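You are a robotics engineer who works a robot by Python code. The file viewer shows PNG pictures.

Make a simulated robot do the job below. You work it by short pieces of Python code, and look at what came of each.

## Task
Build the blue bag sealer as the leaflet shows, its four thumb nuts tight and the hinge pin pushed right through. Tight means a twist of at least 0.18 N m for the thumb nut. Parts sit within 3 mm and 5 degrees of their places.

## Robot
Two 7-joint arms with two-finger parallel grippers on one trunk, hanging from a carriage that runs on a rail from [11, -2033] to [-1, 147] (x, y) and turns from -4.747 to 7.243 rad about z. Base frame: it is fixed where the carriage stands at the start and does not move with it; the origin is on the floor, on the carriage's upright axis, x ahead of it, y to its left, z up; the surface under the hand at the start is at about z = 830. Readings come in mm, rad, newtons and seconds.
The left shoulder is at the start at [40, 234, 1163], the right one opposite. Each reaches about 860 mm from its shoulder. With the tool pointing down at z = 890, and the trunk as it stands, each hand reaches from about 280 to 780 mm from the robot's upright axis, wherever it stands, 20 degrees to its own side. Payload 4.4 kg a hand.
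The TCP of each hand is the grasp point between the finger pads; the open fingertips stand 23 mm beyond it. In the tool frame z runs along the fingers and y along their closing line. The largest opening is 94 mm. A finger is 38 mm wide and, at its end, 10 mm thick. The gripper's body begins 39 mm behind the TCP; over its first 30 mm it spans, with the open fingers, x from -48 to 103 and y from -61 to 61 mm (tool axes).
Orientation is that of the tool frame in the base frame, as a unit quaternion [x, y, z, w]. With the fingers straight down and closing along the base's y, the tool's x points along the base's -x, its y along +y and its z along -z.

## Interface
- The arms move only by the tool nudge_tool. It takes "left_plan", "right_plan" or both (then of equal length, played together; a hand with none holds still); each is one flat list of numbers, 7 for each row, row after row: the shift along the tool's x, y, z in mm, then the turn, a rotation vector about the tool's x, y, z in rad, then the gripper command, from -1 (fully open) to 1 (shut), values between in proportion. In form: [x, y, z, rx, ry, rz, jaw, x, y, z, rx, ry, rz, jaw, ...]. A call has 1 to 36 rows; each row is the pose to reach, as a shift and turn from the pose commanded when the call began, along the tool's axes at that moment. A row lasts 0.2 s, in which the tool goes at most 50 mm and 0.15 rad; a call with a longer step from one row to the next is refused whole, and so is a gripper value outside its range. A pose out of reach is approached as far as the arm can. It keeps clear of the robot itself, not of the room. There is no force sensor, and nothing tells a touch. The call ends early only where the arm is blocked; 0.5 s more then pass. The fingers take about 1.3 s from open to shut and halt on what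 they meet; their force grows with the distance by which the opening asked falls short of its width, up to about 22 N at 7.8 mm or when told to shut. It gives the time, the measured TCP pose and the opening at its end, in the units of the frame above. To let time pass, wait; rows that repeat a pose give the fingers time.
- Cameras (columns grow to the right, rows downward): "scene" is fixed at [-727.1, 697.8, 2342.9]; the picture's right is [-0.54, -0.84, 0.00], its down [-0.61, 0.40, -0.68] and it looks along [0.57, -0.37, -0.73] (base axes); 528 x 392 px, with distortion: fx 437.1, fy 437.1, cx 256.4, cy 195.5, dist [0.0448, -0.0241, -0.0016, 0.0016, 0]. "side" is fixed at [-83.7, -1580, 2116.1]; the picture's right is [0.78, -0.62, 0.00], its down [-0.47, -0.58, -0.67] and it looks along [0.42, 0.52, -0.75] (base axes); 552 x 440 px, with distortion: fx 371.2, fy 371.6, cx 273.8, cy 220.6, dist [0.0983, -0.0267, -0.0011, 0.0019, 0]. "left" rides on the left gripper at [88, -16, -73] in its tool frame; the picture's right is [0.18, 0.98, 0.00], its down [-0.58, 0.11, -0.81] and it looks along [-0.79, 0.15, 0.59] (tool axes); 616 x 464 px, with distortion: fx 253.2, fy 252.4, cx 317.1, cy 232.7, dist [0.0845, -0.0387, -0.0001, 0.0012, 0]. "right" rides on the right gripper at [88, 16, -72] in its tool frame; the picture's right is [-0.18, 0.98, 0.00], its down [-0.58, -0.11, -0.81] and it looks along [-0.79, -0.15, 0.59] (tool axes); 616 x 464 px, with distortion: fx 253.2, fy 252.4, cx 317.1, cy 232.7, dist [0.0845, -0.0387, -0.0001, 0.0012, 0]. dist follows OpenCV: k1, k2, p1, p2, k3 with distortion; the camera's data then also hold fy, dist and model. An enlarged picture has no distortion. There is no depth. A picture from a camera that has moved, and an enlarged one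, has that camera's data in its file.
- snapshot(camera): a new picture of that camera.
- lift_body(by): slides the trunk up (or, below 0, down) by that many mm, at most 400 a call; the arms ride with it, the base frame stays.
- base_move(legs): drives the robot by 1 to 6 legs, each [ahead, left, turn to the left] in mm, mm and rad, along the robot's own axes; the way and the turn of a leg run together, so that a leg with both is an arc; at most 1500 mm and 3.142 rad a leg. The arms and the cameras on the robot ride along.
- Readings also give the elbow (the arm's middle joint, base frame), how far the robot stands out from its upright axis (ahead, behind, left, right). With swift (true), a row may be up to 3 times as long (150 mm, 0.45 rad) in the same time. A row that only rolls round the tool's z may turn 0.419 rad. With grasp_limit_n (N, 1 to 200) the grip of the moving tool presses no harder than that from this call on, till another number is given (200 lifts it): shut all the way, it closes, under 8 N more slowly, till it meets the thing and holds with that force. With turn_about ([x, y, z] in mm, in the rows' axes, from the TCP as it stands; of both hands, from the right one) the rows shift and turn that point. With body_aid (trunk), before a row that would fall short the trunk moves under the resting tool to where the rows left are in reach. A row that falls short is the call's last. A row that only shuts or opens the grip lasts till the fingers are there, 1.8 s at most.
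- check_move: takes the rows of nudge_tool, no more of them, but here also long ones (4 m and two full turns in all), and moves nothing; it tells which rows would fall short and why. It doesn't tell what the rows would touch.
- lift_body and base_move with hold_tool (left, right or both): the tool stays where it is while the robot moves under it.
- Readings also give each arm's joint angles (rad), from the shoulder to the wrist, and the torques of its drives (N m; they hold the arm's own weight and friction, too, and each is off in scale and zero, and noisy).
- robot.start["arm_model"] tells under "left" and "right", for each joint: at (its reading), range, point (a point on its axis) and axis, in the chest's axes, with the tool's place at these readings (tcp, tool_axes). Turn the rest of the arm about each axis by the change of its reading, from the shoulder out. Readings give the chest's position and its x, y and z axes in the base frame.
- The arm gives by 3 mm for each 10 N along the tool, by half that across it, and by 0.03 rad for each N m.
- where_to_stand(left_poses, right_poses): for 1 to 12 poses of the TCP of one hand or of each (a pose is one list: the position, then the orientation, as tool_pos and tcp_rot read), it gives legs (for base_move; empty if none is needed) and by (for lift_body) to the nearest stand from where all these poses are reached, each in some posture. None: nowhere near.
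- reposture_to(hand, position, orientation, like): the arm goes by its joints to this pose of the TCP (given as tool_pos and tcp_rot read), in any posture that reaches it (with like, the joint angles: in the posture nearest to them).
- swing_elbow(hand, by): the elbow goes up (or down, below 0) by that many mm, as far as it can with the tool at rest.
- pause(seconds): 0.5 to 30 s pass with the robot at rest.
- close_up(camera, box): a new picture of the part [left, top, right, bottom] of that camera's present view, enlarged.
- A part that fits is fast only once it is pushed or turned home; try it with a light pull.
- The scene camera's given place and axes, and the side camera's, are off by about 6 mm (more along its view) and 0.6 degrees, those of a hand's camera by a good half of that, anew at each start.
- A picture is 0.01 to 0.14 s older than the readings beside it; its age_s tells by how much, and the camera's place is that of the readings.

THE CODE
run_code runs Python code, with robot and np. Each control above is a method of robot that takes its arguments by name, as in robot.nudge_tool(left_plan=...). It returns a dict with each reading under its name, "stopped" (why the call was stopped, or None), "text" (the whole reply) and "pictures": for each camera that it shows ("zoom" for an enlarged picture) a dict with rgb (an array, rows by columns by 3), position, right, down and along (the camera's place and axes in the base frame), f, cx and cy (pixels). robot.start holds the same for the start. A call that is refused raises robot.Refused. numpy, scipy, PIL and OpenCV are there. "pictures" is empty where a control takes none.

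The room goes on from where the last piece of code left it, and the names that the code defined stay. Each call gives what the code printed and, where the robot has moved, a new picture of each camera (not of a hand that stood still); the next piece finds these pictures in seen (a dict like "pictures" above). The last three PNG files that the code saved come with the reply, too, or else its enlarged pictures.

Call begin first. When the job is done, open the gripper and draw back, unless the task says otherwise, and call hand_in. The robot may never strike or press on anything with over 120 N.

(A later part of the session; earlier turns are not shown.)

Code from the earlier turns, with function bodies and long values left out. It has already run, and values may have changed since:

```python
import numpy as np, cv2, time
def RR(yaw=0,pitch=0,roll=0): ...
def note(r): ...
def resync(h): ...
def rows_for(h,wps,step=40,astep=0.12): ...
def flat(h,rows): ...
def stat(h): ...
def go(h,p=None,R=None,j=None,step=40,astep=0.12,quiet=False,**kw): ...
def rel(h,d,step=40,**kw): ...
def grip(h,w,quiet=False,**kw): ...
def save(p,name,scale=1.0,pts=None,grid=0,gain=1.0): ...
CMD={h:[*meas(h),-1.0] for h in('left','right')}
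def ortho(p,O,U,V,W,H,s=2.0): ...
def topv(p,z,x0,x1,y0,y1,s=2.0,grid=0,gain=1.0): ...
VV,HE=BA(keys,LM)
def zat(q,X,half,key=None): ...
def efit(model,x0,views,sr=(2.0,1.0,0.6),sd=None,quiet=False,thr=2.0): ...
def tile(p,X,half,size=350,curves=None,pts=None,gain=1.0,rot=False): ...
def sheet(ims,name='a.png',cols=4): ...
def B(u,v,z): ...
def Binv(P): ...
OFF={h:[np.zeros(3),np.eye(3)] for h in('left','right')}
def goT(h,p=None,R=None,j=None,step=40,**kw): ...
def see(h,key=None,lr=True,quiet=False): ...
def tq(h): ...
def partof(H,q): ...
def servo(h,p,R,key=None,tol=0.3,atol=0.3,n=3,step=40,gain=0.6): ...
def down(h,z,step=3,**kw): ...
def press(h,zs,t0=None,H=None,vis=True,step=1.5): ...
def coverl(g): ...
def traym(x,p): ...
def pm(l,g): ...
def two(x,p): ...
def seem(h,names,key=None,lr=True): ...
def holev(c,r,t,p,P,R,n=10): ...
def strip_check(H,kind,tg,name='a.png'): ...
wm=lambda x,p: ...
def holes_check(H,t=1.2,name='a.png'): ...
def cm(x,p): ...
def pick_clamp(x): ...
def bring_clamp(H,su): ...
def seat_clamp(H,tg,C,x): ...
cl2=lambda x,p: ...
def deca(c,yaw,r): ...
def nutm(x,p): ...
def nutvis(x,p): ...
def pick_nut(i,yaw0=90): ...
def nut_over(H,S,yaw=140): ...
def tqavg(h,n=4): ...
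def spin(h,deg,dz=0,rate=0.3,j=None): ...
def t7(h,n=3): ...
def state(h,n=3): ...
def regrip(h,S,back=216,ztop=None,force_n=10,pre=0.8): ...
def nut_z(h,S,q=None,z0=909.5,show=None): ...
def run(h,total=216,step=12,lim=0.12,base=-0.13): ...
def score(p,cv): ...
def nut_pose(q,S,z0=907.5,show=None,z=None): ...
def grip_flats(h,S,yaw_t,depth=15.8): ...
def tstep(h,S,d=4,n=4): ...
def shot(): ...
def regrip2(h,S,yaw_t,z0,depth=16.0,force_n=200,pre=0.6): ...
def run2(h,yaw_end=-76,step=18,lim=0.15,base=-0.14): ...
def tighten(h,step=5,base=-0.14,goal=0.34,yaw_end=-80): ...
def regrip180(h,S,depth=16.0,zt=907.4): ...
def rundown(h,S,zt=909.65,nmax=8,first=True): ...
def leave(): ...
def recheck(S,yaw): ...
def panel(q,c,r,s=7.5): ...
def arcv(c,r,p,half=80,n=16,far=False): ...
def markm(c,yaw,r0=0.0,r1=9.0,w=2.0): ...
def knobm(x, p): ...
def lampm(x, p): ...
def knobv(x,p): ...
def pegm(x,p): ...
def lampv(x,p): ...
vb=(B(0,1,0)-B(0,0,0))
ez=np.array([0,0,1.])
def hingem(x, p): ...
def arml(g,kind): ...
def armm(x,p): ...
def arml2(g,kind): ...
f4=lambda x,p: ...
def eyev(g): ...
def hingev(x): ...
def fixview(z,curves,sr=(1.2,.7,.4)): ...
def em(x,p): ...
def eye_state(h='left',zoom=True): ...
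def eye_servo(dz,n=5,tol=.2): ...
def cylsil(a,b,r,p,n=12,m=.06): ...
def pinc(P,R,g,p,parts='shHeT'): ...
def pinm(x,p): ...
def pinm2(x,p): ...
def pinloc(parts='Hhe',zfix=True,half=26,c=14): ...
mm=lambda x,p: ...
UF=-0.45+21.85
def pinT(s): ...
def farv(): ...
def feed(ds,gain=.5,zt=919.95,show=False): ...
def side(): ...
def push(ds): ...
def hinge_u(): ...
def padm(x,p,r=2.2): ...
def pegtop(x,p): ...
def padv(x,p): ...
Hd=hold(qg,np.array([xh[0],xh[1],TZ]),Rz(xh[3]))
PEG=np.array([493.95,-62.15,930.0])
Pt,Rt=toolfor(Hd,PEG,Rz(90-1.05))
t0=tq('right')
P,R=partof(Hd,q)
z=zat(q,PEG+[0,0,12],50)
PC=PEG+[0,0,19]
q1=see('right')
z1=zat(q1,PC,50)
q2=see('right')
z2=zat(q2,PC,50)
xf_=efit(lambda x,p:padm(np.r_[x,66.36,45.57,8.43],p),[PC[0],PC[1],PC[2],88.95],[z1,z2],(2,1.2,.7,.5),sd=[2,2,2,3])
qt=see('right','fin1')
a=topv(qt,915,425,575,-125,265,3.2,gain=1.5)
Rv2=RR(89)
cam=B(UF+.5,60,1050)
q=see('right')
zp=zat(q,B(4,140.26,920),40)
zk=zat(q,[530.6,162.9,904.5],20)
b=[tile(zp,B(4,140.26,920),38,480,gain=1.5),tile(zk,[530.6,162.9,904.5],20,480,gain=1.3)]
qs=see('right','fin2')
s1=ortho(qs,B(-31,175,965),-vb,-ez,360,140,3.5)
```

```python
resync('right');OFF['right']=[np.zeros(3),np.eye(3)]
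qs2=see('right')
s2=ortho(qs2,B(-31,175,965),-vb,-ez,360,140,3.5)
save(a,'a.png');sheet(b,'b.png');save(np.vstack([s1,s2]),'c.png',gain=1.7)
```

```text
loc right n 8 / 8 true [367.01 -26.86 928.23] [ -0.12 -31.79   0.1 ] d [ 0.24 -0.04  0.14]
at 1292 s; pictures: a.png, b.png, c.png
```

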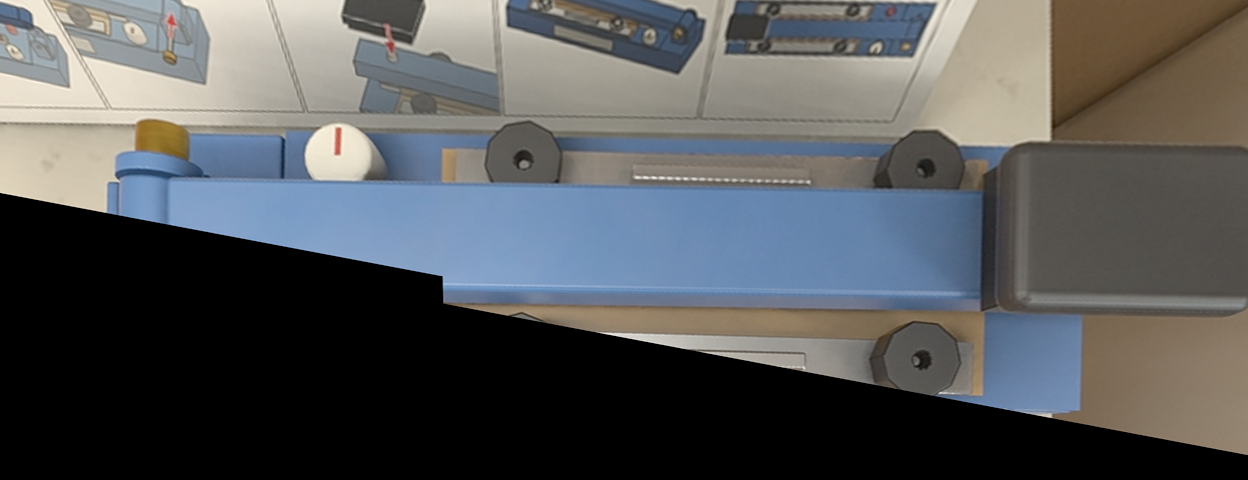

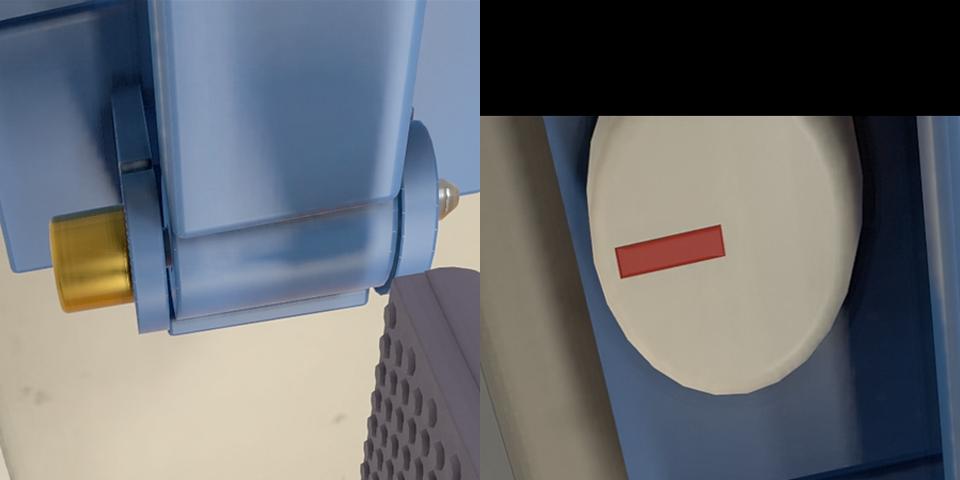

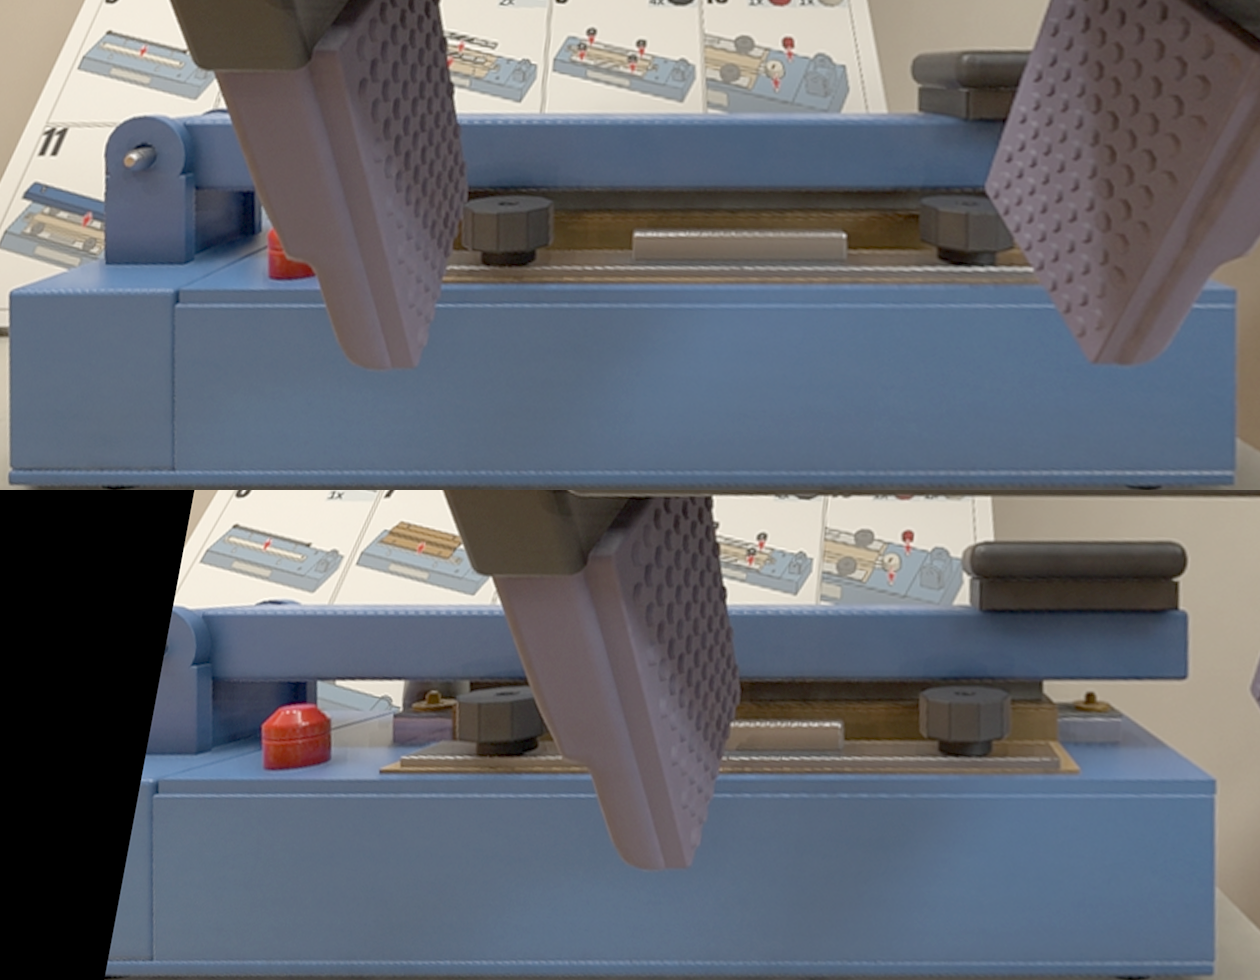

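```python
r=note(robot.nudge_tool(right_plan=flat('right',rows_for('right',[(CMD['right'][0]+[0,60,20],None,-1.0)],step=20))))
resync('right');stat('right')
go('right',(360,40,1040),RR(0,-10),-1.0,step=25)
go('left',(400,480,1050),RR(-90,0),-1.0,step=25)
sc=robot.snapshot(camera='scene')['pictures']['scene'];sd_=robot.snapshot(camera='side')['pictures']['side']
st=robot.start['pictures']
up=lambda p:cv2.resize(p['rgb'],None,fx=1.3,fy=1.3,interpolation=cv2.INTER_CUBIC)
save(np.hstack([up(st['scene']),up(sc)]),'a.png');save(np.hstack([up(st['side']),up(sd_)]),'b.png')
q=see('right');print('landmarks',q['n'])
```

```text
right p [365.8  33.7 948.8] ypr [ -0.09 -31.8   -0.09] err [0. 0. 0.] rot [0. 0. 0.] w 94.1 q [ 1.22  0.62 -1.63  2.47  0.64 -1.76  1.78] elb [ 340. -288. 1082.]
right p [ 360.8   39.5 1039.7] ypr [-0.12 -9.98  0.01] err [ 0.8 -0.5 -0.3] rot [ 0.01  0.02 -0.11] w 94.1 q [ 1.43  0.61 -1.4   2.38  1.38 -1.75  1.73] elb [ 365. -284. 1149.]
left p [ 398.9  480.5 1050. ] ypr [-90.    -0.08   0.41] err [-1.1  0.5  0. ] rot [-0.08 -0.41 -0.  ] w 94.1 q [ 1.27  1.25 -1.15  2.2   1.57 -1.73 -0.64] elb [ 181.  720. 1161.]
loc right n 67 / 67 true [ 360.73   39.14 1038.52] [ -0.06 -10.07  -0.09] d [ 0.13 -0.67  0.13]
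landmarks 67
at 1295 s; pictures: scene, right, left, side, a.png, b.png
```

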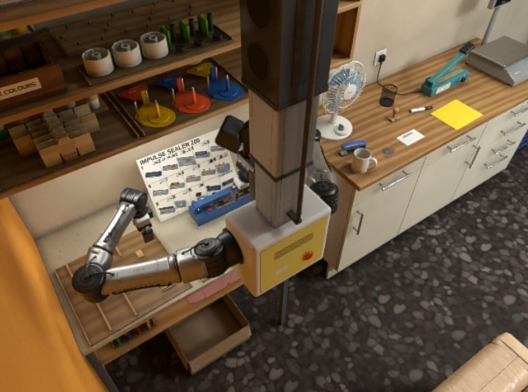

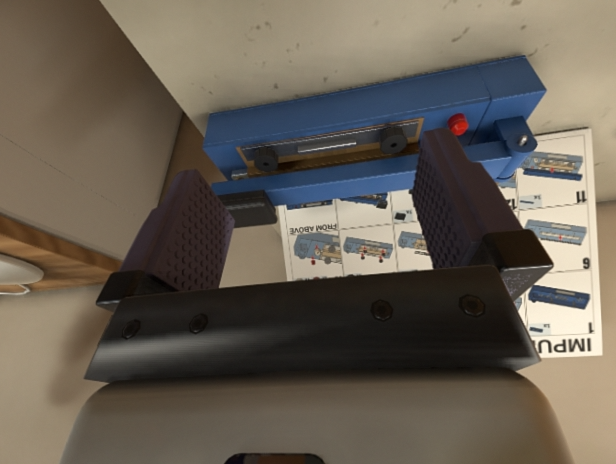

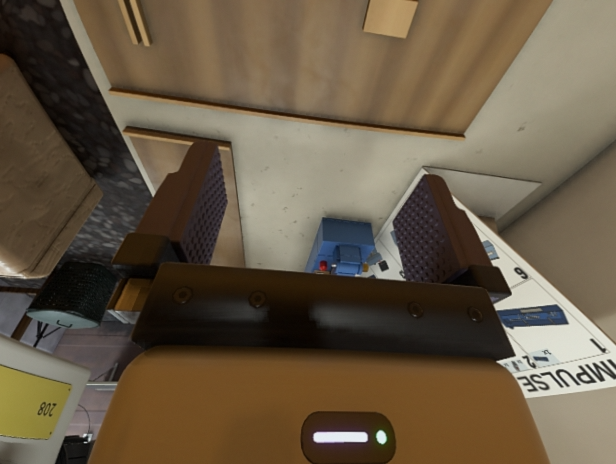

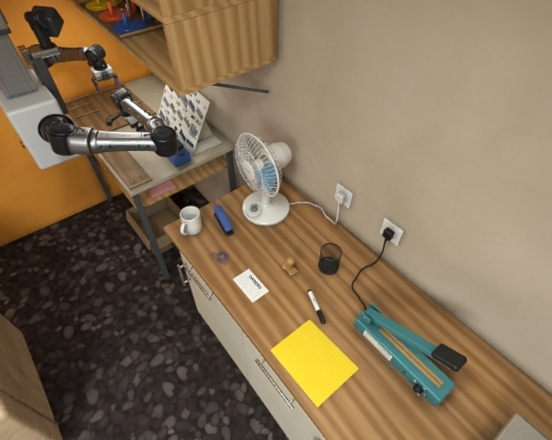

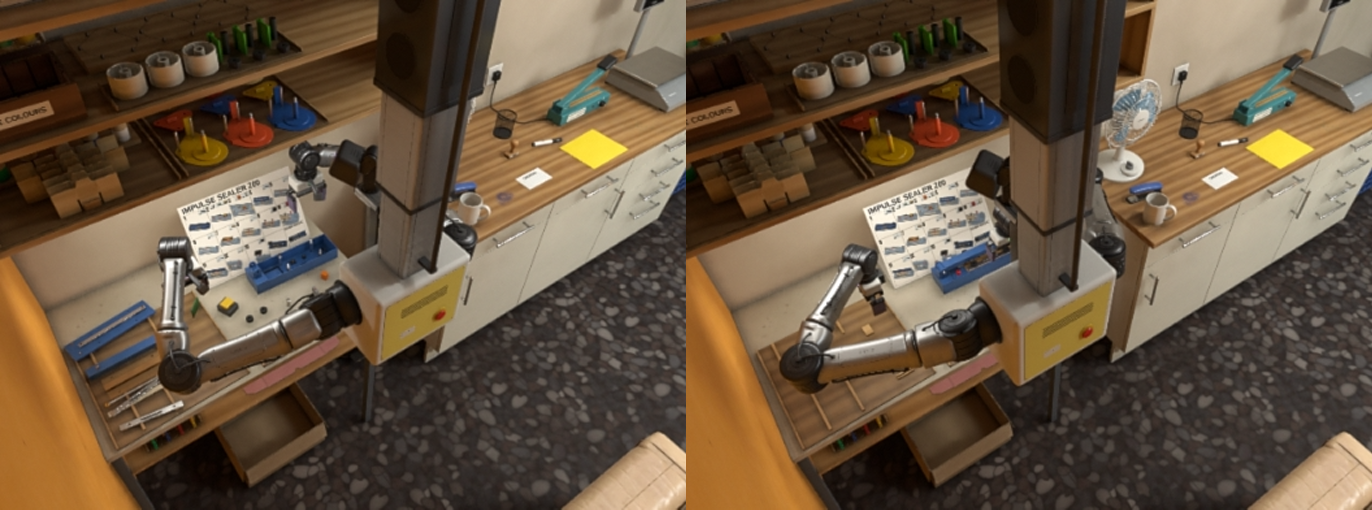

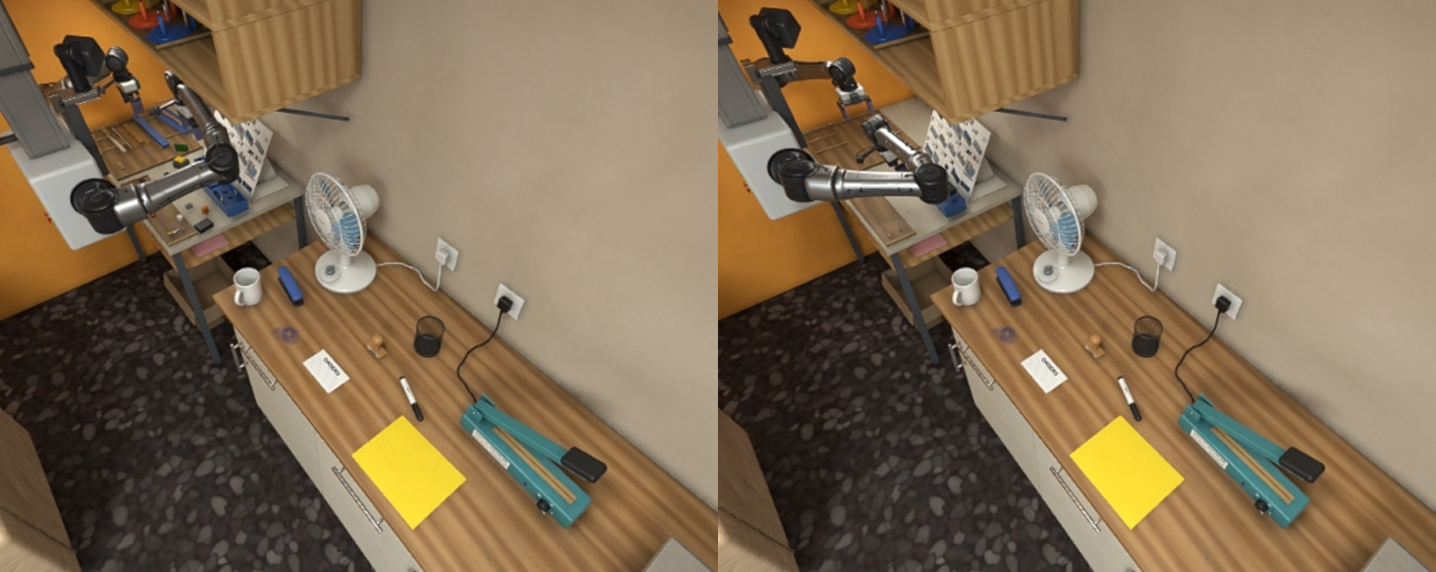

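Request:
hand_in()

```text
Handed in.
```

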